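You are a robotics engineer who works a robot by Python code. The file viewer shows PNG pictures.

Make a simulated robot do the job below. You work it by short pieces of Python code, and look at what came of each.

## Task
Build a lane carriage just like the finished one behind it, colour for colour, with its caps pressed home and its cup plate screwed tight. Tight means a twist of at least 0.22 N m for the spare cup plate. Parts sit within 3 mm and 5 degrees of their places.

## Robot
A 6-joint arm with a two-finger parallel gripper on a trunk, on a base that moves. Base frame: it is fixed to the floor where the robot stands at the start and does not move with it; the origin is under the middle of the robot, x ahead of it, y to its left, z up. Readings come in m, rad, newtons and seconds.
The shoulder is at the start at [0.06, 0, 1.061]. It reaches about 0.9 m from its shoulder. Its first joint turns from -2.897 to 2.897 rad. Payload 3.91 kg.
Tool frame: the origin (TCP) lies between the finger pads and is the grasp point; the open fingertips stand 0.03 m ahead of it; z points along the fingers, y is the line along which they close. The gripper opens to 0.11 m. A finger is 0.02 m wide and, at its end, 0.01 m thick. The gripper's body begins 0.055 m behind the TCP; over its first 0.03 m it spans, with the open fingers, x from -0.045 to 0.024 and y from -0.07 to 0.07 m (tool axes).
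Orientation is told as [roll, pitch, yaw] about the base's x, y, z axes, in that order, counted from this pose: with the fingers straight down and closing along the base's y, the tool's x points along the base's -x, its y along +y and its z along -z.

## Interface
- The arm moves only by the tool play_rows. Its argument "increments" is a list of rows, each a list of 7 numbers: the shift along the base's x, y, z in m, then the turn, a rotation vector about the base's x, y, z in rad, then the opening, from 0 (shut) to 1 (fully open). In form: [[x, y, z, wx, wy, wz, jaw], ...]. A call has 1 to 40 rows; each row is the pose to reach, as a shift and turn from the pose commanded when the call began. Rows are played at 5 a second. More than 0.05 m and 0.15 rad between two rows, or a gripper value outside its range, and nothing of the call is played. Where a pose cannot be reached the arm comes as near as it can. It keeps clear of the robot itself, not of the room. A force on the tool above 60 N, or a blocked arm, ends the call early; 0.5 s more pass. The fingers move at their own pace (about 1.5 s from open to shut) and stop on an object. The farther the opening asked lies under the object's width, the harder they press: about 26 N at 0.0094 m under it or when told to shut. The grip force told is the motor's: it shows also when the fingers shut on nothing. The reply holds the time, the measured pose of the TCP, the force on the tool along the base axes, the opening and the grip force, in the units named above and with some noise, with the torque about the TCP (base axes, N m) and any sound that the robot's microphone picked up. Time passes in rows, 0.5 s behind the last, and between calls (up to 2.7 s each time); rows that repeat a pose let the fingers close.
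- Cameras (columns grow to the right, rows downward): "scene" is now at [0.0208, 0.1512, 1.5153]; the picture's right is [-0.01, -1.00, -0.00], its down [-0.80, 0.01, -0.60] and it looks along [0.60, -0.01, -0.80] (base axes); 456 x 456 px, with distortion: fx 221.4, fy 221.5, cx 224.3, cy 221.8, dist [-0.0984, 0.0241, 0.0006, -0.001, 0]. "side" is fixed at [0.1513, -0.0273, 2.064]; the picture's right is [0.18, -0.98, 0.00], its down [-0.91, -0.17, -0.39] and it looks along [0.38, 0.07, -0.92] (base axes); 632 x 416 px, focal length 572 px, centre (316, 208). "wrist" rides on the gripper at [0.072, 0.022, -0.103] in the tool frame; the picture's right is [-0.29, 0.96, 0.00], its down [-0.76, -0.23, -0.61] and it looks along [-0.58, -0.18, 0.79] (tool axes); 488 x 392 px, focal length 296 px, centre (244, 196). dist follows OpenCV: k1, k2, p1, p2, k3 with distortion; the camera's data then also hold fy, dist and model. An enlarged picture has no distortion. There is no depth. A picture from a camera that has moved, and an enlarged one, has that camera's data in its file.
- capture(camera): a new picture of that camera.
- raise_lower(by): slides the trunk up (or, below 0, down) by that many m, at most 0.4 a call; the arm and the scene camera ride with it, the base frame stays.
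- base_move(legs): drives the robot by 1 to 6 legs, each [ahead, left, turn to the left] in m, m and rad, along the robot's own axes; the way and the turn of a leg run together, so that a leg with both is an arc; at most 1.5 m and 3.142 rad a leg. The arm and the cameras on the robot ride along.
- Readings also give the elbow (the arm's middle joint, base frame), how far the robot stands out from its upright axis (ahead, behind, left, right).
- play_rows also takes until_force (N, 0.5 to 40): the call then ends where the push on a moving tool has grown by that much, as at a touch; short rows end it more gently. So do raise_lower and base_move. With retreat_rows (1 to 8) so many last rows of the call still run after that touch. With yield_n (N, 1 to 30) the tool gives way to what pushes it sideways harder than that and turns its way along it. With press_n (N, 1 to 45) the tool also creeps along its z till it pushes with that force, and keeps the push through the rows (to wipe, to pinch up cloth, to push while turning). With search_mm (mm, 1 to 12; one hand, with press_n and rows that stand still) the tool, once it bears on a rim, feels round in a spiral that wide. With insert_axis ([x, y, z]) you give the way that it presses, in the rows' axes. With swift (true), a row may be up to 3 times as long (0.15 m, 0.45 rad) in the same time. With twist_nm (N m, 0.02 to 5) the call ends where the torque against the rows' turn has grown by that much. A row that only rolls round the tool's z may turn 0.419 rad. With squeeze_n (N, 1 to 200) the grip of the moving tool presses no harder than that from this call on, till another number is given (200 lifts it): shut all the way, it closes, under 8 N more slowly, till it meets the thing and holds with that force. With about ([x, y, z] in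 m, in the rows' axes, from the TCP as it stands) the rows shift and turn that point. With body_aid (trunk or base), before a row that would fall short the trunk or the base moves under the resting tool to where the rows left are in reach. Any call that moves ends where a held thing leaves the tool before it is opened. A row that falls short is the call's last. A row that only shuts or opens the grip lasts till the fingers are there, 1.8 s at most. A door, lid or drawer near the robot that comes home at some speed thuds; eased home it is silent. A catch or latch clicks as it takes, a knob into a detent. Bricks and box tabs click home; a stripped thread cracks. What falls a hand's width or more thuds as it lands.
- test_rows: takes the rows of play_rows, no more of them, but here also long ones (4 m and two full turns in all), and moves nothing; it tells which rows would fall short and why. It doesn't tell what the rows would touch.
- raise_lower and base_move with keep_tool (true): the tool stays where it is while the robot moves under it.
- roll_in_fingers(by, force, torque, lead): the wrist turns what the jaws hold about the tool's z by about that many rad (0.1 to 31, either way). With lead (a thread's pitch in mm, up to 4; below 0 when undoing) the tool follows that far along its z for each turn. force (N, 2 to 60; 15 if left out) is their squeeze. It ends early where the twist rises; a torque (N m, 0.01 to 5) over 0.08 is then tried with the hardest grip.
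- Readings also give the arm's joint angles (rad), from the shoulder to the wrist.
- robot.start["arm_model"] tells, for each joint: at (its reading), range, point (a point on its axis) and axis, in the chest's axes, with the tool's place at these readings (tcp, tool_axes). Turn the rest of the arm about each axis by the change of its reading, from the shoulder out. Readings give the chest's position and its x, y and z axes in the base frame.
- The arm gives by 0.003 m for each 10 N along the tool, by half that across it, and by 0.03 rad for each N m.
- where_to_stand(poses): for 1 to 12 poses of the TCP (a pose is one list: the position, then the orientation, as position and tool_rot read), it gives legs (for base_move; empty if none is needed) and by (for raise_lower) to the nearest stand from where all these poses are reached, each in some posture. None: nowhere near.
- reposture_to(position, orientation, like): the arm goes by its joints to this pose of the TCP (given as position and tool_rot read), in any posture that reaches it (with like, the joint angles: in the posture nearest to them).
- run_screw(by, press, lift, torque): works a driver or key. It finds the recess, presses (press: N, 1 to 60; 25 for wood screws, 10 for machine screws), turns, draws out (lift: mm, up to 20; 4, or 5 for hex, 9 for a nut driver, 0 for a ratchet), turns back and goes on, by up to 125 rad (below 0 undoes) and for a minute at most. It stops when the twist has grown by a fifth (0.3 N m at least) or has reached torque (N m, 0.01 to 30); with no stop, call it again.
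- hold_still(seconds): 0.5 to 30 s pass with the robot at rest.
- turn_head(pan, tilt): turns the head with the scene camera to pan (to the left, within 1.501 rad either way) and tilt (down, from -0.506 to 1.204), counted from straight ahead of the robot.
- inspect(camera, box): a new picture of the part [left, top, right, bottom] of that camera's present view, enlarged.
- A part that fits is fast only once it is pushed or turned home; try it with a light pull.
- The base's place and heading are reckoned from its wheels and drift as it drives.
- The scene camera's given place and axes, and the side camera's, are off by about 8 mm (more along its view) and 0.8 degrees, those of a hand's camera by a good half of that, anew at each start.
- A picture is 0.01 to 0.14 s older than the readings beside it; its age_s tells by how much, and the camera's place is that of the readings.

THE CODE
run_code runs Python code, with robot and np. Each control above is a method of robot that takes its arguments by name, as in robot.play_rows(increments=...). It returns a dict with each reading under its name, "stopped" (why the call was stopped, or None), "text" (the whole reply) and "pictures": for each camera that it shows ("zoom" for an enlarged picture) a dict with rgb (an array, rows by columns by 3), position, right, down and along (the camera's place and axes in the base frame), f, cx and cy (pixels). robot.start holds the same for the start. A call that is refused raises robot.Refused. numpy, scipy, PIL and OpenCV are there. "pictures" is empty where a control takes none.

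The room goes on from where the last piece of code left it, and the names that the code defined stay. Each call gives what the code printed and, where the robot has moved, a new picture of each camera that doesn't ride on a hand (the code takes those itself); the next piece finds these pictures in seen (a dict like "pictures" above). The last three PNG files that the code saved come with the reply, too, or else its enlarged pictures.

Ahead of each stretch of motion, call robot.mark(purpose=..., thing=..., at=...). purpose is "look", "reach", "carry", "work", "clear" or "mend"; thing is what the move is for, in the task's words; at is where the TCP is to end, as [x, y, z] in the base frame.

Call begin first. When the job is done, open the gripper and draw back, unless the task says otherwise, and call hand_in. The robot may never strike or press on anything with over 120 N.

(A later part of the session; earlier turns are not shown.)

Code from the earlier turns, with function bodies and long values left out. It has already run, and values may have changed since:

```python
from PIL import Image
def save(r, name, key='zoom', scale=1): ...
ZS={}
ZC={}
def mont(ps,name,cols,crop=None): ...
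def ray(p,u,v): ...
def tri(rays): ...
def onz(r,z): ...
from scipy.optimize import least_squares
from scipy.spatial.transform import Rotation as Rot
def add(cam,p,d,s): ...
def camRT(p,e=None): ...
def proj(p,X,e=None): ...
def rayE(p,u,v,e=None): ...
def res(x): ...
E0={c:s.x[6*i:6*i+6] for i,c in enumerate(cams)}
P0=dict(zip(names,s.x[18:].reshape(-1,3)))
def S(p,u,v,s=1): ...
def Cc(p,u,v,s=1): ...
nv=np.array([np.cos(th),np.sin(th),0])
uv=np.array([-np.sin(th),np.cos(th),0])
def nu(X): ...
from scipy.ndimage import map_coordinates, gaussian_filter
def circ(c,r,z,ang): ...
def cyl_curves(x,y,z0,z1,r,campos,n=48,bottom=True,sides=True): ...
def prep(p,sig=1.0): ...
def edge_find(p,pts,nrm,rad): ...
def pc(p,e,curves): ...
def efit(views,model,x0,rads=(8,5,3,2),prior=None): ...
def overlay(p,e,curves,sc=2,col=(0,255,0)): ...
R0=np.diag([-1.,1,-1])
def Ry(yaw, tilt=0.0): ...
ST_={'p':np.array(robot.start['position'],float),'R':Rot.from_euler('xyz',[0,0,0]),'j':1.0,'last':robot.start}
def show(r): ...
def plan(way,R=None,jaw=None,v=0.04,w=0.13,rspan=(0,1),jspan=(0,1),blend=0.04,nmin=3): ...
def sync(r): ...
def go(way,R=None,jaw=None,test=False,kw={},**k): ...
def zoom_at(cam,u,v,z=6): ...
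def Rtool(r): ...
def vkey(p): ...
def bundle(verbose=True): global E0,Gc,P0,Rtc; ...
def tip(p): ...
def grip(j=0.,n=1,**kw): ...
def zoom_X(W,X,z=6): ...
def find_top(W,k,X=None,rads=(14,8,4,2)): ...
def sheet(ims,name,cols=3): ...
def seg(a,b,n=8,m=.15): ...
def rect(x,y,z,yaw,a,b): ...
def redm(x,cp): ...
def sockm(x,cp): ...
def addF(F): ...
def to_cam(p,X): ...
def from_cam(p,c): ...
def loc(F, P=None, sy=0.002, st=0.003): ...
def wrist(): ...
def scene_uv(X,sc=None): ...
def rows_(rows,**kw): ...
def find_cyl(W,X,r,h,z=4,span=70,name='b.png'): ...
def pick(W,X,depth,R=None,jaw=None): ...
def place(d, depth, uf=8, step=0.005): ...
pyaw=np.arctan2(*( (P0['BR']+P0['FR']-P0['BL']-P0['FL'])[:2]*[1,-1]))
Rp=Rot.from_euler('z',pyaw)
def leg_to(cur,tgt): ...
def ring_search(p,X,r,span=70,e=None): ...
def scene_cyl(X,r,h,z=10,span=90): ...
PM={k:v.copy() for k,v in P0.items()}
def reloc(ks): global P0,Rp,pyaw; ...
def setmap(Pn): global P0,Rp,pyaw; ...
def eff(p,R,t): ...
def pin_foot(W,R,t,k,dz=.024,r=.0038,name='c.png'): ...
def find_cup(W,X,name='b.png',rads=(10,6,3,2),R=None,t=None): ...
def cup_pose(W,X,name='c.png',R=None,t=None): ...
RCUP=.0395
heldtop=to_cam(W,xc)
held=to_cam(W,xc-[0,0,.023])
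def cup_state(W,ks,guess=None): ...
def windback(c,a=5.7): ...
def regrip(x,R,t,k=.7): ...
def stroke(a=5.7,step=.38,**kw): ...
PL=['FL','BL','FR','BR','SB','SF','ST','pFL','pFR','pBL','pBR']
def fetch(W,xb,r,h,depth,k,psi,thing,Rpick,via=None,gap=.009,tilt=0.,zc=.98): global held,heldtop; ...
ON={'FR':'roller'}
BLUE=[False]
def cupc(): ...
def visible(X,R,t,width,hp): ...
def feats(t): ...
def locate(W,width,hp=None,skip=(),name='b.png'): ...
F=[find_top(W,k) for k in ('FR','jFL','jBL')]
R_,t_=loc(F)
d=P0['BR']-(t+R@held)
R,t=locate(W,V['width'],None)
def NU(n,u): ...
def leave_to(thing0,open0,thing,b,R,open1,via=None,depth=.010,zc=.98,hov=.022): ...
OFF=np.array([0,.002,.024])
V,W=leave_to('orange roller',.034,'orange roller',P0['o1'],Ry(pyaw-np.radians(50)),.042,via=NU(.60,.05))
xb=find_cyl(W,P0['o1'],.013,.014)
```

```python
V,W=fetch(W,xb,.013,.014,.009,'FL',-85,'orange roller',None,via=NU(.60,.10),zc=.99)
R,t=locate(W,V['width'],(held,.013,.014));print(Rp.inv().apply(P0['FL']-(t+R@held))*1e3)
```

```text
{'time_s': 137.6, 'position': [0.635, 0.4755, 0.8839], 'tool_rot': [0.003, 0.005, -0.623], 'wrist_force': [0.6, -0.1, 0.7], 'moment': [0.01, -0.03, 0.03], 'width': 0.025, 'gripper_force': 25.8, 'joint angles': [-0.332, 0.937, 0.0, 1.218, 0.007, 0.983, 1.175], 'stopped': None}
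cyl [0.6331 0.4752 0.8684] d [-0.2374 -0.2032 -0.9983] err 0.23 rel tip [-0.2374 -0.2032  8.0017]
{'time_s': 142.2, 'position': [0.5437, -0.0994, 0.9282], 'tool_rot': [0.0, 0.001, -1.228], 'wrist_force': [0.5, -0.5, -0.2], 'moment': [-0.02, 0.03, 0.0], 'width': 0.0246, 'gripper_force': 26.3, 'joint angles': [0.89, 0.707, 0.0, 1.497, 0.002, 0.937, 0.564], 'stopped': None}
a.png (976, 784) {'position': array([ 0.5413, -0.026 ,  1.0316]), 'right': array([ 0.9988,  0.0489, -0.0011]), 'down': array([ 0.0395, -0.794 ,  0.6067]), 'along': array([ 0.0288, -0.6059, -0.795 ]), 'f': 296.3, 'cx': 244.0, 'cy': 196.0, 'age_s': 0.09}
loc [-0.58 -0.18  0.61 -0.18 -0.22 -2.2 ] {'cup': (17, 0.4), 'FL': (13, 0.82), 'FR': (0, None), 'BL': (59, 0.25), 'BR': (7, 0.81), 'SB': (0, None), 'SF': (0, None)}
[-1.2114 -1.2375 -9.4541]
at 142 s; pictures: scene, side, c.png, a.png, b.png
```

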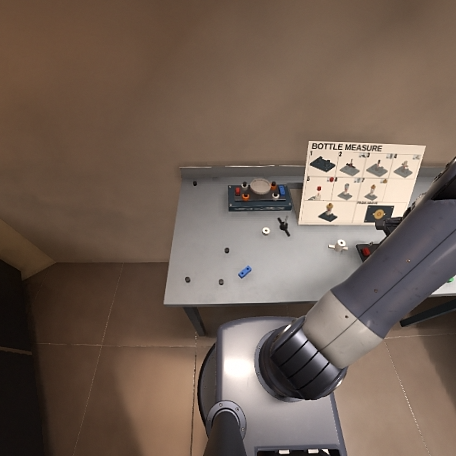

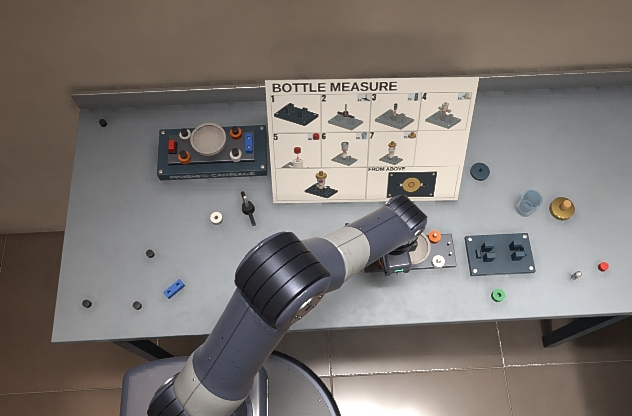

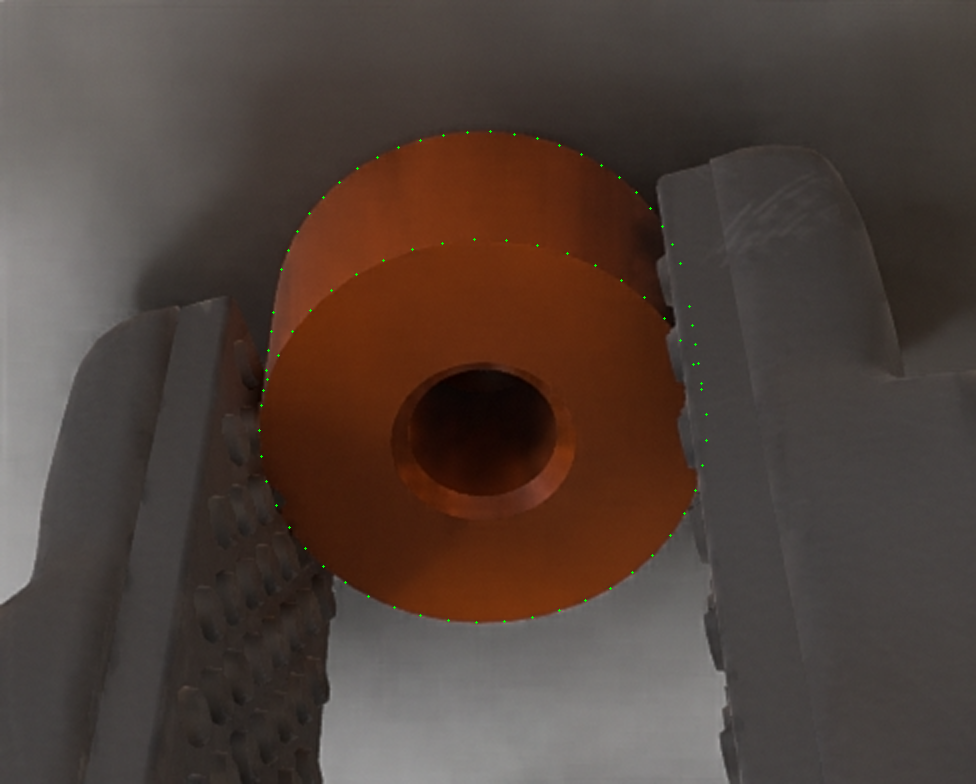

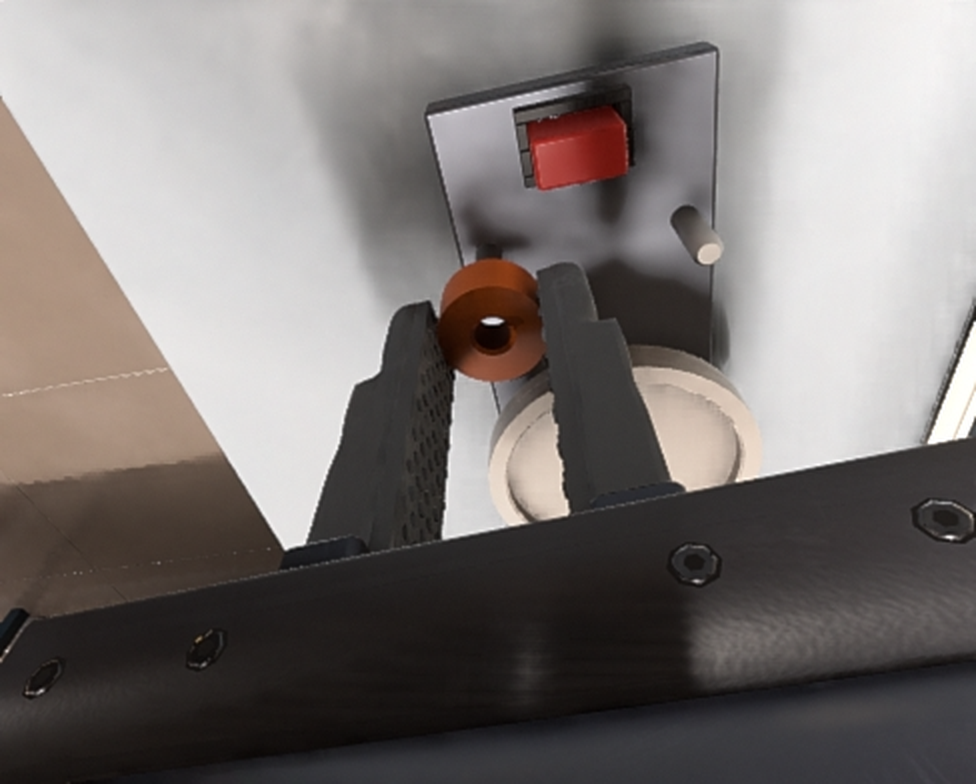

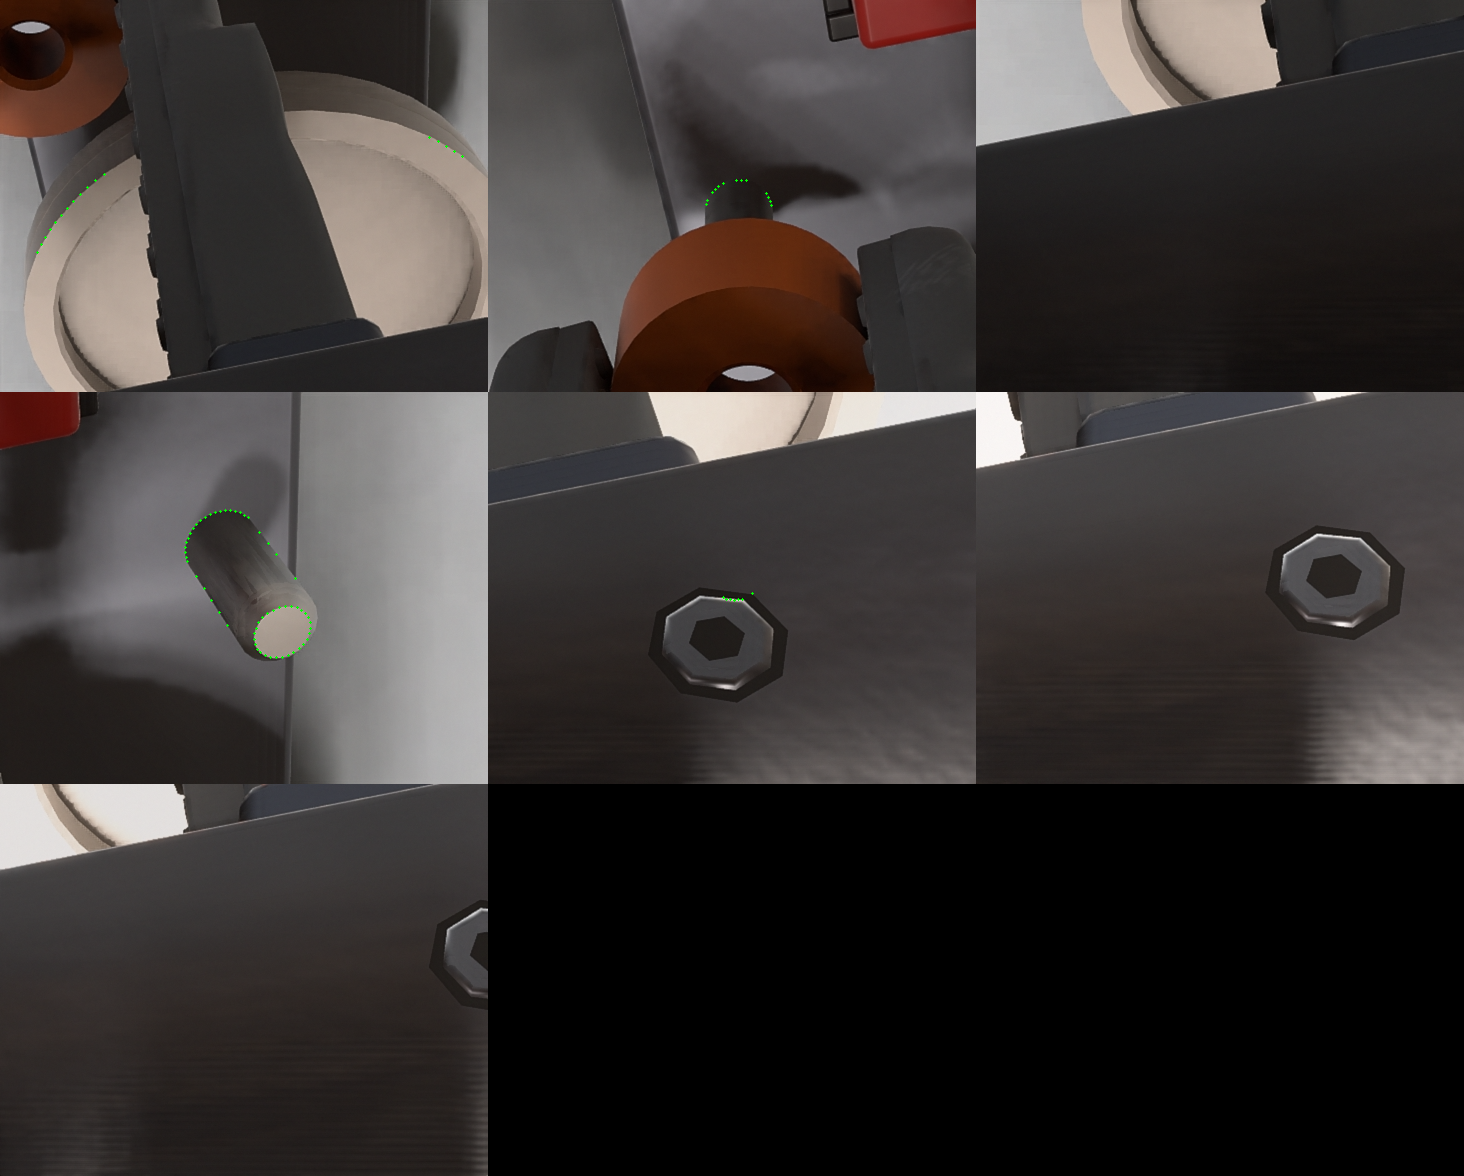

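```python
def visible(X,R,t,width,hp):
    d=t-X;L=np.linalg.norm(d,axis=1,keepdims=True);s=np.minimum(np.arange(.0015,.22,.0006)[None],L-.02)
    Q=X[:,None,:]+(d/L)[:,None,:]*s[:,:,None]
    T=((Q-t)@R-Gc)@Rtc;ax,ay,tz=np.abs(T[...,0]),np.abs(T[...,1]),T[...,2];w=width/2
    o=(ax<.012)&(ay>w-.002)&(((ay<w+.0125)&(tz<.002))|((ay<w+.017)&(tz<-.012))|((ay<w+.02)&(tz<-.04)))
    if hp is not None:
        c,r,h=hp;c=t+R@c;o|=(np.linalg.norm(Q[...,:2]-c[:2],axis=-1)<r+.0008)&(Q[...,2]>c[2]-.0005)&(Q[...,2]<c[2]+h+.0005)
    z0=P0['pFL'][2];cy=[(cupc(),.0402,.030,.0409)]
    for k in ('FL','FR','BL','BR'):
        cy.append((P0[k],.0035,0,.024))
        if k in ON:cy.append((P0[k],.0137,0,.014))
        if ON.get(k)=='cap':cy.append((P0[k],.0076,.014,.0272))
    for c,r,a,b in cy:o|=(np.linalg.norm(Q[...,:2]-c[:2],axis=-1)<r)&(Q[...,2]>z0+a)&(Q[...,2]<z0+b)
    Lq=(Q-cupc())@Rp.as_matrix()
    o|=(np.abs(Lq[...,0])<.012)&(np.abs(Lq[...,1]-.0866)<.007)&(Q[...,2]<z0+.0205)
    if BLUE[0]:o|=(np.abs(Lq[...,0])<.023)&(np.abs(Lq[...,1]+.088)<.008)&(Q[...,2]<z0+.0165)
    c=(X-t)@R;u=244+296.3*c[:,0]/c[:,2];v=196+296.3*c[:,1]/c[:,2]
    return ~o.any(1)&(u>3)&(u<485)&(v>3)&(v<309-.193*u)
xh=find_cyl(W,from_cam(W,heldtop),.013,.014,span=6,name='c.png');held=to_cam(W,xh-[0,0,.014])
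R,t=locate(W,V['width'],(held,.013,.014));d=P0['FL']-(t+R@held);print(Rp.inv().apply(d)*1e3)
assert np.linalg.norm(Rp.inv().apply(d)[:2]-[-.0012,-.0012])<.0008
V=place(d,.024)
W=save(robot.capture(camera='wrist'),'a.png','wrist',2);ON['FL']='roller'
R,t=locate(W,V['width'],None);print(Rp.inv().apply(P0['FL']-(t+R@held))*1e3)
```

```text
cyl [ 0.5438 -0.1005  0.9126] d [ 0.0212 -0.0802 -0.0095] err 0.24 rel tip [-0.2667 -0.0762  7.9931]
loc [-0.44 -0.25  0.44  0.06 -0.15 -3.16] {'cup': (54, 0.27), 'FL': (12, 1.06), 'BL': (59, 0.22)}
[-1.3166 -1.1559 -9.2541]
{'time_s': 144.3, 'position': [0.5427, -0.1002, 0.8956], 'tool_rot': [0.002, 0.001, -1.228], 'wrist_force': [1.2, 1.3, 0.3], 'moment': [0.02, -0.01, -0.03], 'width': 0.0246, 'gripper_force': 26.1, 'joint angles': [0.895, 0.768, 0.0, 1.515, 0.003, 0.86, 0.557], 'stopped': None}
['head pan, tilt: [-0.014, 0.923]']
a.png (976, 784) {'position': array([ 0.5398, -0.0269,  1.0004]), 'right': array([ 0.9989,  0.0479, -0.0003]), 'down': array([ 0.0383, -0.7949,  0.6056]), 'along': array([ 0.0288, -0.6049, -0.7957]), 'f': 296.3, 'cx': 244.0, 'cy': 196.0, 'age_s': 0.093}
loc [-0.73 -0.71 -0.57 -0.06 -0.09  1.05] {'cup': (16, 0.49), 'FL': (36, 0.23), 'BL': (58, 0.45)}
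[ 0.4043 -0.3716 23.0412]
at 144 s; pictures: scene, side, c.png, a.png, b.png
```

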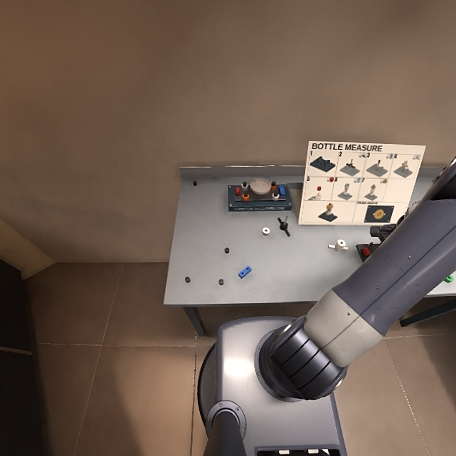

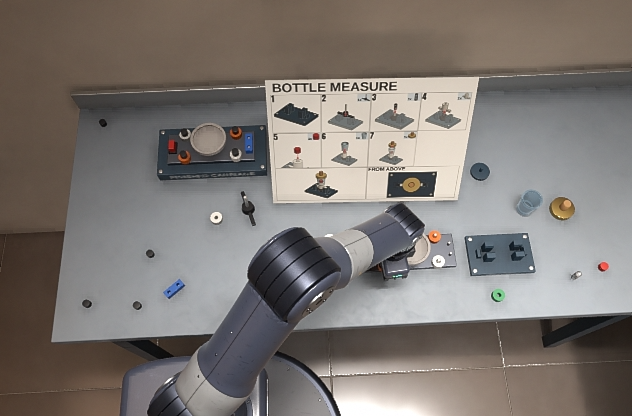

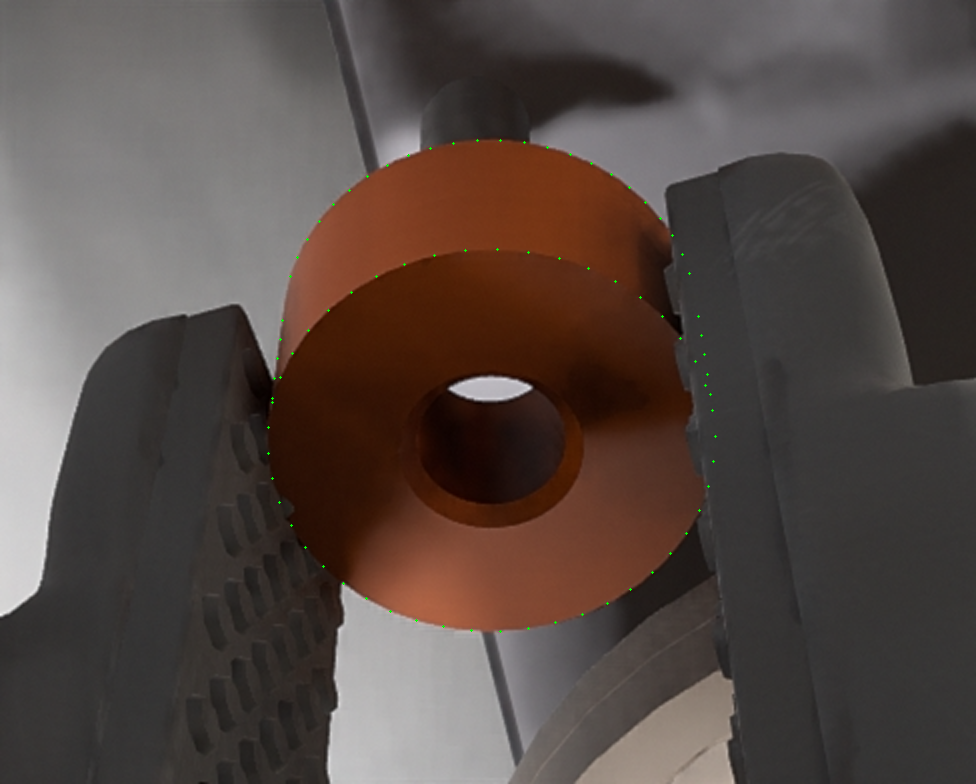

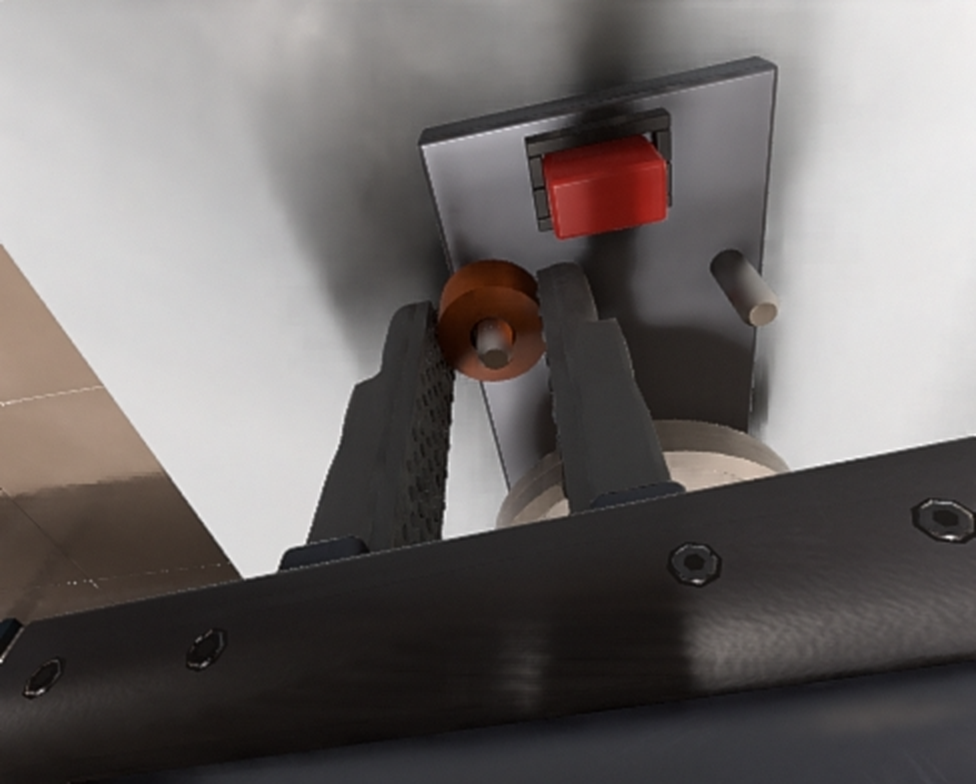

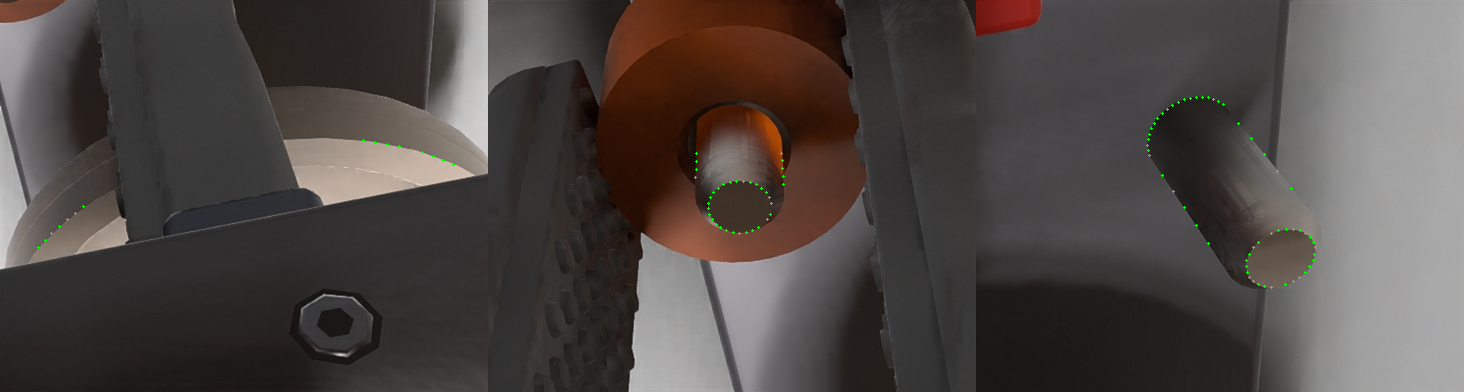

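```python
V,W=leave_to('orange roller',.034,'white roller',P0['w1'],Ry(pyaw-np.radians(65)),.042,via=NU(.59,.05))
xb=find_cyl(W,P0['w1'],.013,.014)
```

```text
{'time_s': 144.9, 'position': [0.5422, -0.1004, 0.8958], 'tool_rot': [0.002, 0.0, -1.228], 'wrist_force': [0.4, 0.1, 0.0], 'moment': [-0.01, 0.02, -0.01], 'width': 0.0335, 'gripper_force': 0.0, 'joint angles': [0.895, 0.766, 0.0, 1.518, 0.003, 0.855, 0.559], 'stopped': None}
{'time_s': 148.7, 'position': [0.5862, 0.2866, 0.9154], 'tool_rot': [0.003, 0.003, -0.88], 'wrist_force': [-0.2, -0.9, 0.2], 'moment': [0.01, -0.03, 0.01], 'width': 0.0419, 'gripper_force': 0.1, 'joint angles': [-0.007, 0.642, 0.0, 1.672, 0.007, 0.826, 1.108], 'stopped': None}
a.png (976, 784) {'position': array([0.5571, 0.3541, 1.0193]), 'right': array([0.922 , 0.3871, 0.0014]), 'down': array([ 0.3077, -0.7347,  0.6046]), 'along': array([ 0.2351, -0.557 , -0.7965]), 'f': 296.3, 'cx': 244.0, 'cy': 196.0, 'age_s': 0.099}
cyl [0.5846 0.2828 0.8688] d [-0.6723 -0.7438  1.0396] err 0.01 rel tip [ -0.6458  -2.7255 -23.3099]
at 149 s; pictures: scene, side, a.png, b.png
```

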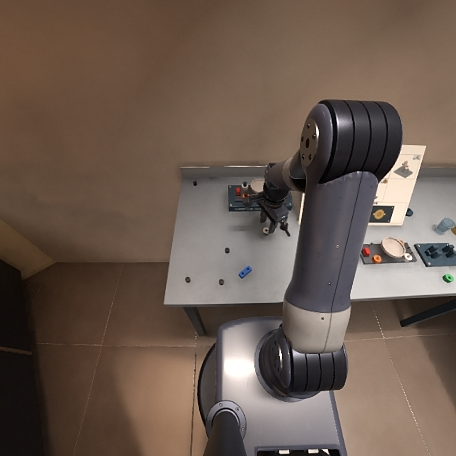

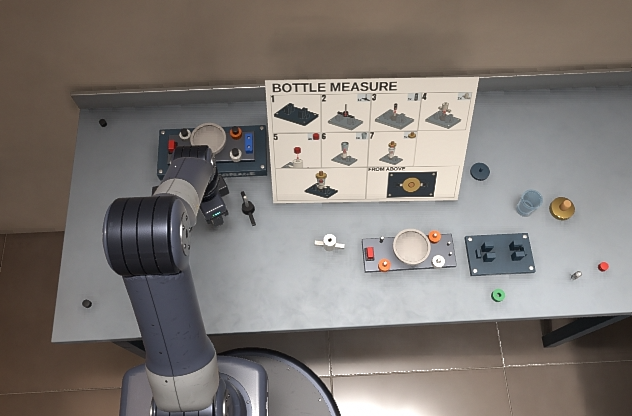

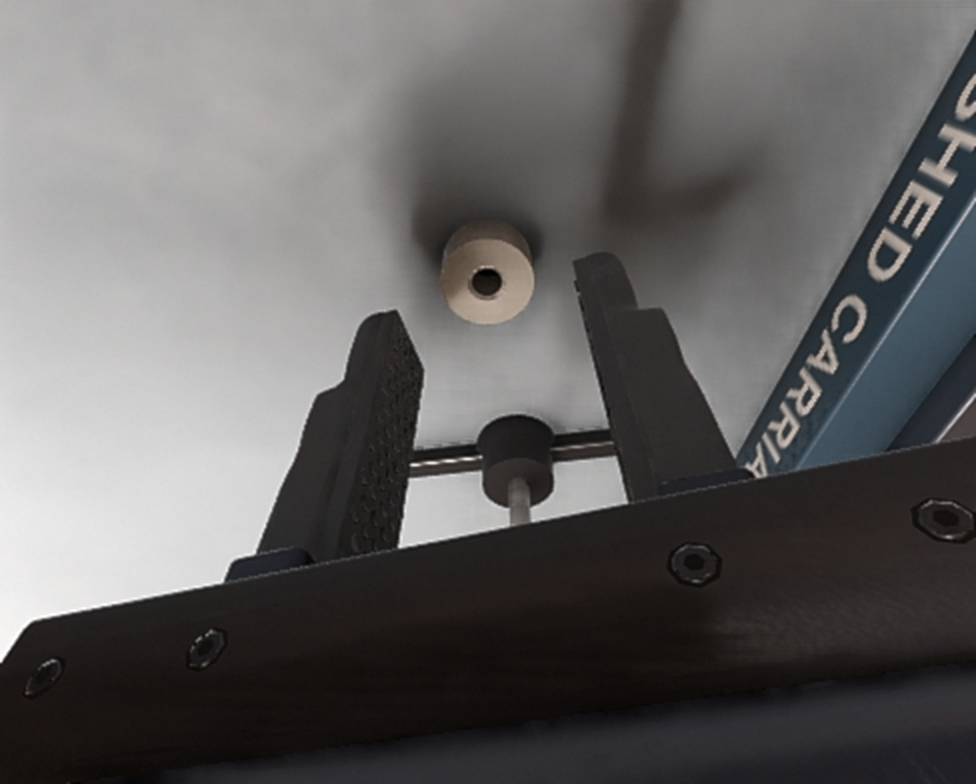

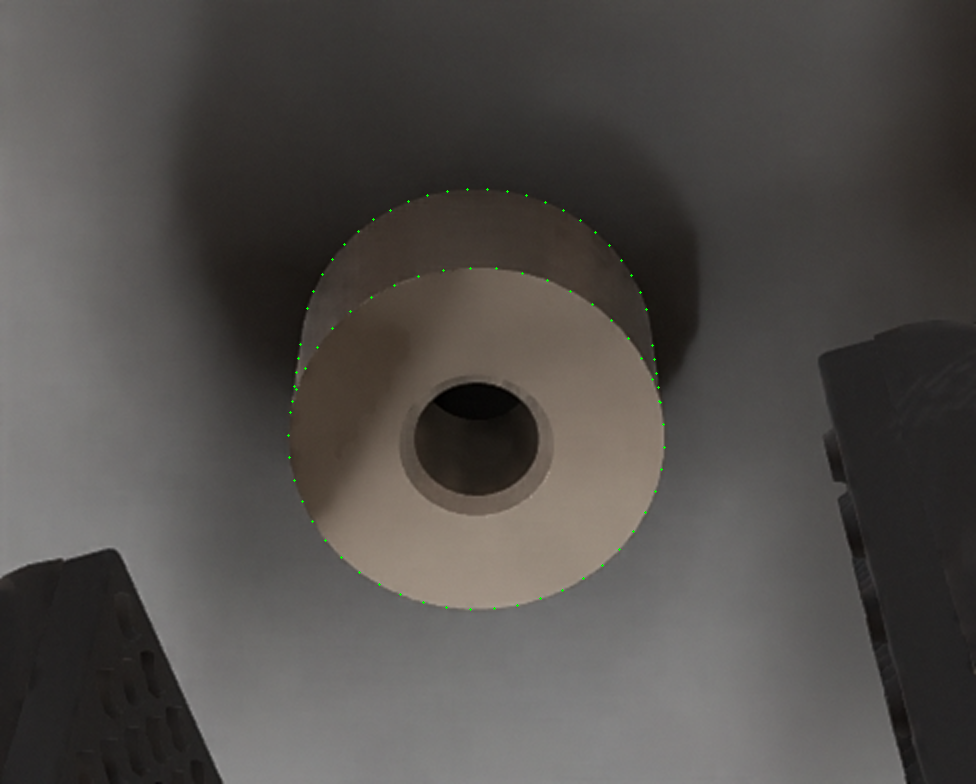

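```python
OFF=np.array([-.0005,.0007,.024])
V,W=fetch(W,xb,.013,.014,.009,'BL',-95,'white roller',None,via=NU(.585,.02),zc=.995)
R,t=locate(W,V['width'],(held,.013,.014));d=P0['BL']-(t+R@held);print(Rp.inv().apply(d)*1e3)
```

```text
{'time_s': 150.6, 'position': [0.5848, 0.2844, 0.8832], 'tool_rot': [0.001, 0.003, -0.88], 'wrist_force': [0.0, 0.3, 1.8], 'moment': [-0.02, -0.02, 0.0], 'width': 0.0249, 'gripper_force': 25.6, 'joint angles': [-0.002, 0.712, 0.0, 1.691, 0.005, 0.74, 1.103], 'stopped': None}
cyl [0.5838 0.2835 0.8679] d [-0.5592  0.2343  0.4799] err 0.23 rel tip [-0.5592  0.2343  9.4799]
{'time_s': 154.5, 'position': [0.5961, -0.0869, 0.9274], 'tool_rot': [0.002, 0.003, -1.409], 'wrist_force': [0.3, 1.0, -0.5], 'moment': [0.01, -0.02, 0.04], 'width': 0.0249, 'gripper_force': 26.1, 'joint angles': [0.808, 0.782, 0.0, 1.36, 0.005, 1.0, 0.824], 'stopped': None}
a.png (976, 784) {'position': array([ 0.6061, -0.0142,  1.0318]), 'right': array([ 0.9913, -0.1314,  0.002 ]), 'down': array([-0.1058, -0.7889,  0.6053]), 'along': array([-0.078 , -0.6003, -0.7959]), 'f': 296.3, 'cx': 244.0, 'cy': 196.0, 'age_s': 0.074}
loc [-0.18 -0.3  -0.5   0.02  0.01  1.65] {'cup': (12, 0.24), 'FL': (37, 0.25), 'BL': (20, 0.22)}
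[ 1.9787 -0.7043 -9.9664]
at 155 s; pictures: scene, side, c.png, a.png, b.png
```

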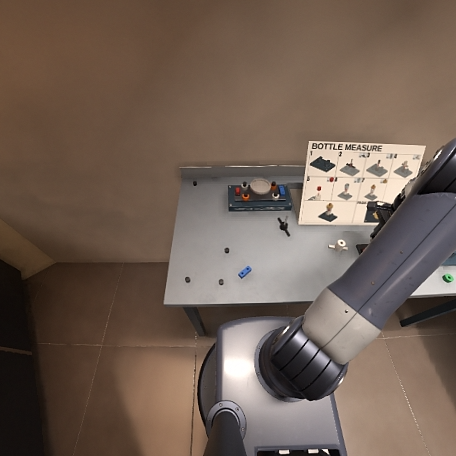

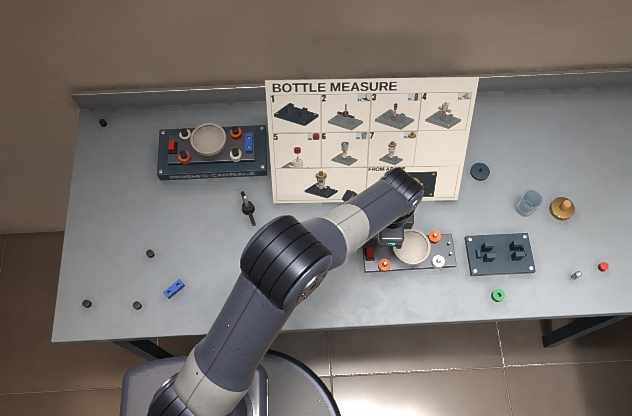

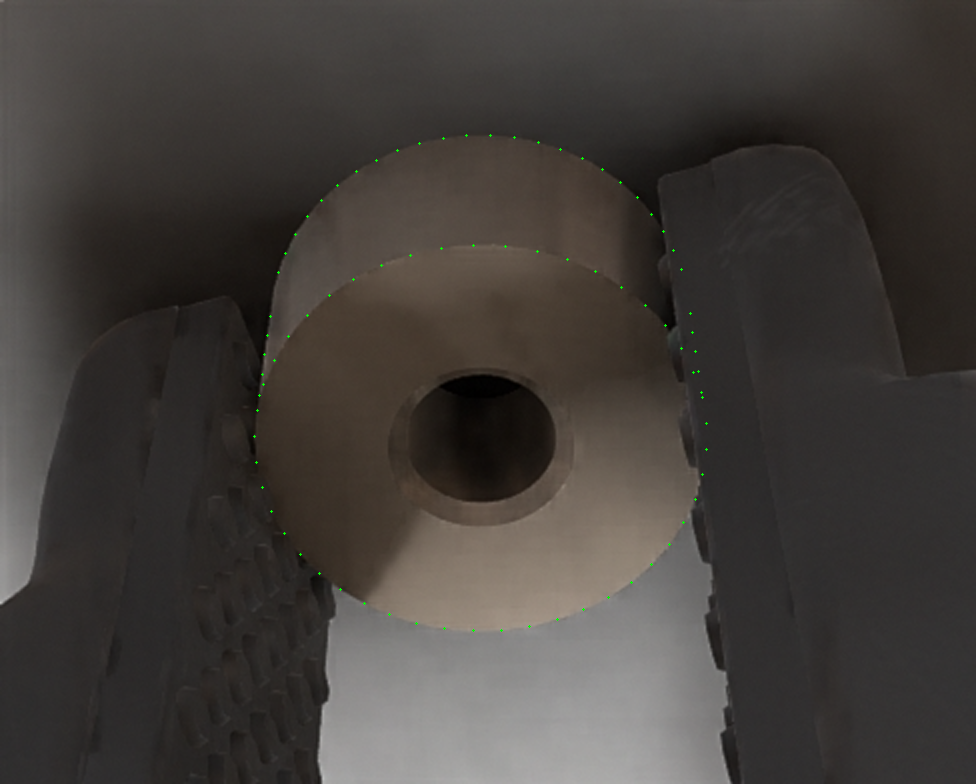

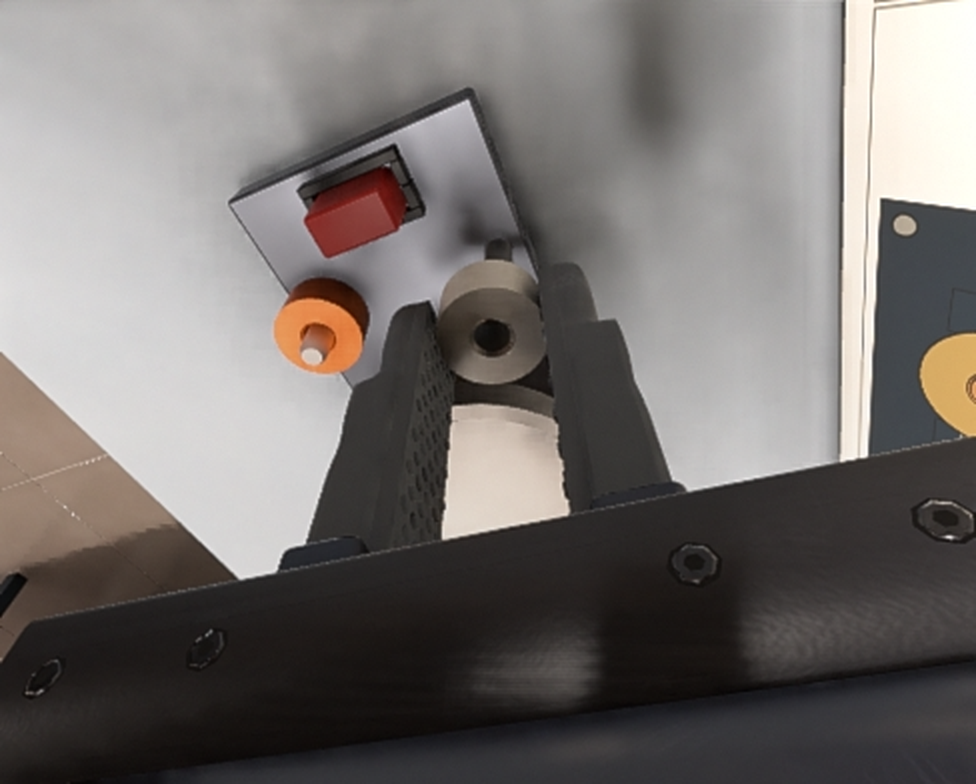

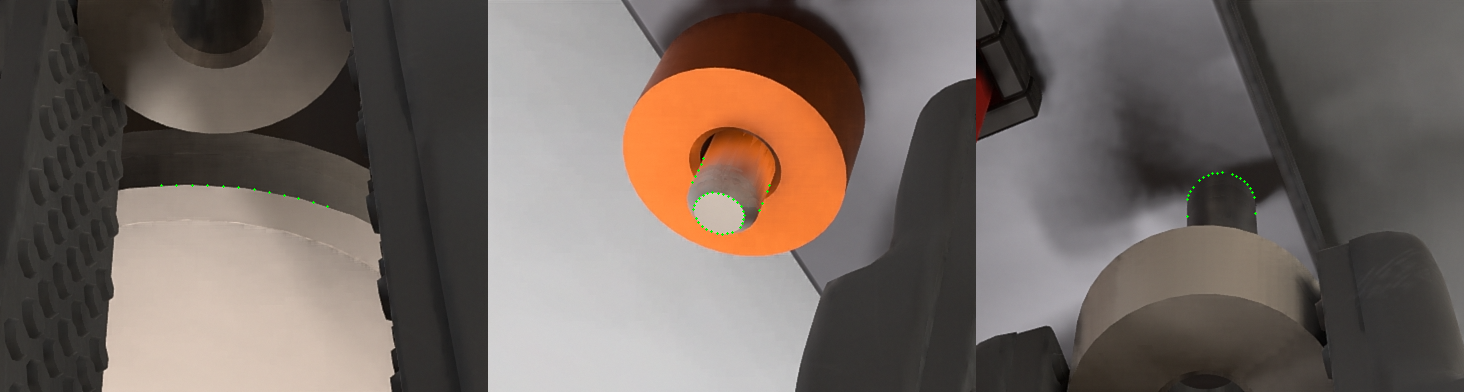

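```python
V=place(d,.0245)
W=save(robot.capture(camera='wrist'),'a.png','wrist',2);ON['BL']='roller'
R,t=locate(W,V['width'],None);print(Rp.inv().apply(P0['BL']-(t+R@held))*1e3)
bd=P0['b2']-P0['b1'];byaw=np.arctan2(bd[1],bd[0]);print(np.degrees(byaw),np.linalg.norm(bd),P0['b1'],P0['b2'])
def bluem(x,cp):
    T=rect(x[0],x[1],x[2],x[3],x[4],x[5]);B=rect(x[0],x[1],x[2]-x[6],x[3],x[4],x[5]);out=[seg(T[i],T[(i+1)%4]) for i in range(4)]
    for i in range(4):
        m=(B[i]+B[(i+1)%4])/2;n=m[:2]-x[:2]
        if (cp-m)[:2]@n/np.linalg.norm(n)>.02:out.append(seg(B[i],B[(i+1)%4]))
    a=np.array([np.cos(x[3]),np.sin(x[3])])*.012
    return out+[circ(x[:2]+s*a,x[7],x[2],np.linspace(0,6.283,24)) for s in (-1,1)]
bc=(P0['b1']+P0['b2'])/2;bm=(PM['b1']+PM['b2'])/2
xB,er=efit([(ZS['blue'],E0['side']),(ZC['blue'],E0['scene'])],bluem,[*bm,byaw,.022,.007,.016,.0036],rads=(5,3,2));print(xB,er)
```

```text
{'time_s': 156.4, 'position': [0.598, -0.0883, 0.895], 'tool_rot': [0.002, 0.003, -1.409], 'wrist_force': [-0.5, -0.6, 2.8], 'moment': [-0.06, 0.05, -0.02], 'width': 0.0249, 'gripper_force': 26.2, 'joint angles': [0.803, 0.846, 0.0, 1.367, 0.003, 0.93, 0.827], 'stopped': None}
['head pan, tilt: [-0.014, 0.923]']
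a.png (976, 784) {'position': array([ 0.6081, -0.0139,  0.9982]), 'right': array([ 0.9912, -0.1324, -0.0019]), 'down': array([-0.1043, -0.7897,  0.6045]), 'along': array([-0.0815, -0.599 , -0.7966]), 'f': 296.3, 'cx': 244.0, 'cy': 196.0, 'age_s': 0.076}
loc [ 0.66 -0.35  0.18 -0.05 -0.    3.34] {'cup': (12, 0.25), 'FL': (36, 0.24), 'BL': (38, 0.27)}
[-0.4633 -0.5312 23.0223]
-36.16007465032264 0.02407894172746872 [0.4012 0.3383 0.8695] [0.4207 0.3241 0.8695]
Traceback (most recent call last):
  File "code62", line 14, in <module>
    xB,er=efit([(ZS['blue'],E0['side']),(ZC['blue'],E0['scene'])],bluem,[*bm,byaw,.022,.007,.016,.0036],rads=(5,3,2));print(xB,er)
          ~~~~^^^^^^^^^^^^^^^^^^^^^^^^^^^^^^^^^^^^^^^^^^^^^^^^^^^^^^^^^^^^^^^^^^^^^^^^^^^^^^^^^^^^^^^^^^^^^^^^^^^^^^^
  File "code10", line 47, in efit
    s=least_squares(f,x,loss='cauchy',f_scale=max(.5,rad/4),x_scale=0.001);x=s.x
  File "code10", line 44, in f
    r=[(((pc(p,e,model(y,camRT(p,e)[1]))[0]-t)*n).sum(1))[ok] for (p,e),(t,n,ok) in zip(views,T)]
          ~~~~~~~~~~~~~~~~~~~~~~~~~~~~~~~~~^~
ValueError: operands could not be broadcast together with shapes (80,2) (88,2)
at 156 s; pictures: scene, side, a.png, b.png
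```

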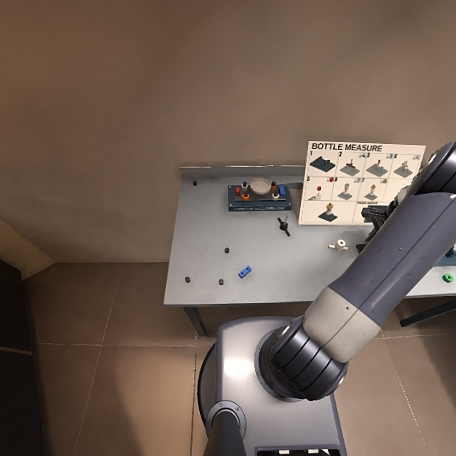

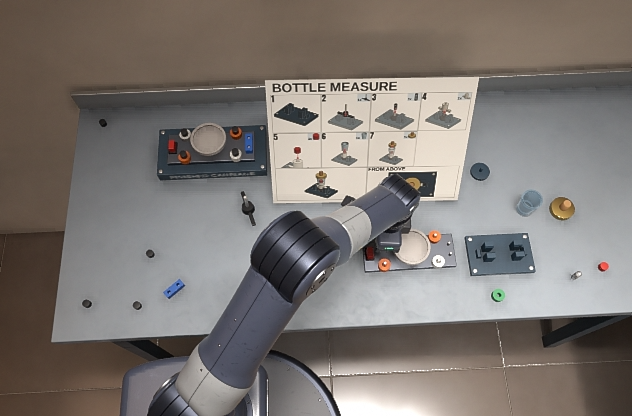

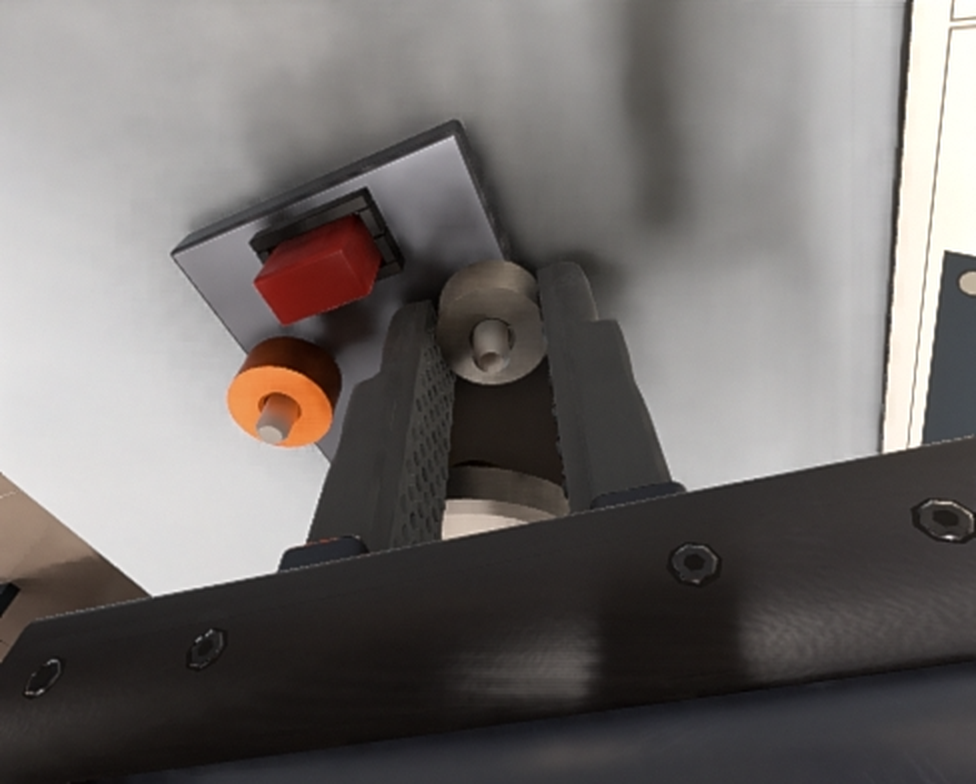

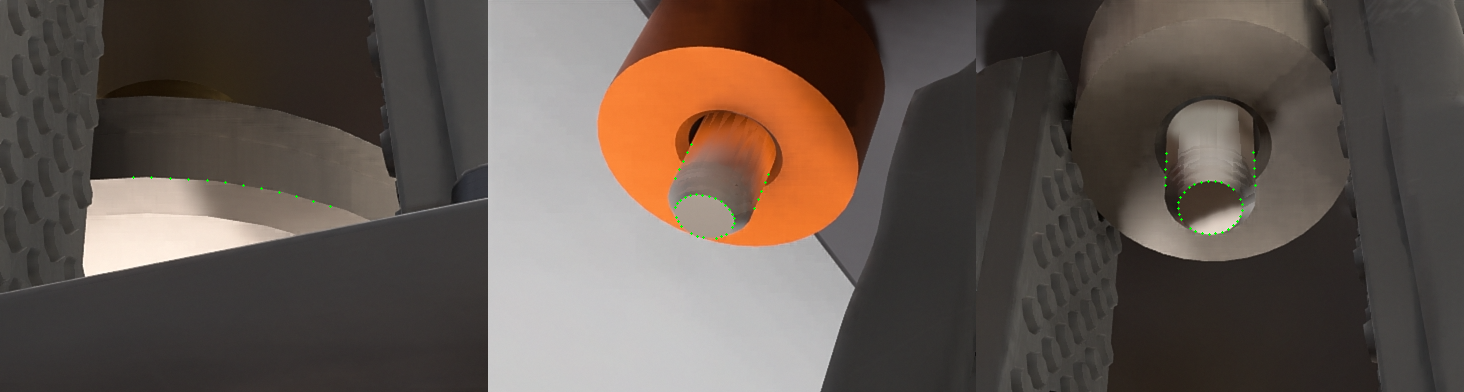

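```python
def blue_curves(x,cp,x0,dims):
    a_,b_,h_,r_=dims
    T=rect(x[0],x[1],x[2],x[3],a_,b_);B=rect(x[0],x[1],x[2]-h_,x[3],a_,b_);B0=rect(x0[0],x0[1],x0[2]-.016,x0[3],.022,.007);out=[seg(T[i],T[(i+1)%4],12 if i%2 else 8,.08) for i in range(4)]
    for i in range(4):
        m=(B0[i]+B0[(i+1)%4])/2;n=m[:2]-x0[:2]
        if (cp-m)[:2]@n/np.linalg.norm(n)>.03:out.append(seg(B[i],B[(i+1)%4]))
    a=np.array([np.cos(x[3]),np.sin(x[3])])*.012
    return out+[circ(x[:2]+s*a,r_,x[2],np.linspace(0,6.283,24)) for s in (-1,1)]
x0=np.array([*bm,byaw,.022,.007,.016,.0036])
xB,er=efit([(ZS['blue'],E0['side']),(ZC['blue'],E0['scene'])],lambda x,cp:blue_curves(x,cp,x0,x[4:]),x0,rads=(5,3,2));print(xB,er)
V,W=leave_to('white roller',.034,'blue block',bc,Ry(byaw),.032,via=None)
e=E0['wrist'];p=zoom_X(W,bc-[0,0,.005],3.2);cp=camRT(p,e)[1];x0=np.r_[bc,byaw]
X1=ring_search(p,bc,lambda X:blue_curves(np.r_[X,byaw],cp,x0,xB[4:]),50)
xb,er=efit([(p,e)],lambda x,cp:blue_curves(x,cp,x0,x[4:]),np.r_[X1,byaw,xB[4:]],rads=(6,4,3,2));print(xb,er,(xb[:3]-tip(W))*1e3)
Image.fromarray(overlay(p,e,blue_curves(xb,cp,x0,xb[4:]),2)).save('b.png')
```

```text
[ 0.4078  0.3239  0.8693 -0.6394  0.022   0.0079  0.0155  0.0036] 0.2239952708668431
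{'time_s': 157.0, 'position': [0.5993, -0.0865, 0.8934], 'tool_rot': [0.0, 0.003, -1.409], 'wrist_force': [0.7, 1.0, 0.3], 'moment': [-0.01, -0.03, 0.0], 'width': 0.034, 'gripper_force': 0.0, 'joint angles': [0.801, 0.85, 0.0, 1.36, 0.003, 0.934, 0.831], 'stopped': None}
{'time_s': 161.1, 'position': [0.4121, 0.3342, 0.9176], 'tool_rot': [0.002, -0.002, -0.633], 'wrist_force': [-0.1, 0.1, -1.0], 'moment': [-0.01, 0.01, 0.0], 'width': 0.034, 'gripper_force': 0.1, 'joint angles': [-0.326, 0.365, 0.0, 2.145, 0.0, 0.63, 1.185], 'stopped': None}
a.png (976, 784) {'position': array([0.3667, 0.3938, 1.0201]), 'right': array([0.7999, 0.6001, 0.0028]), 'down': array([ 0.4749, -0.6358,  0.6084]), 'along': array([ 0.3669, -0.4853, -0.7936]), 'f': 296.3, 'cx': 244.0, 'cy': 196.0, 'age_s': 0.083}
[ 0.4113  0.3322  0.8695 -0.6385  0.0217  0.0078  0.0163  0.0035] 0.1945007683215893 [  0.0653  -1.5337 -23.7616]
at 161 s; pictures: scene, side, a.png, b.png
```

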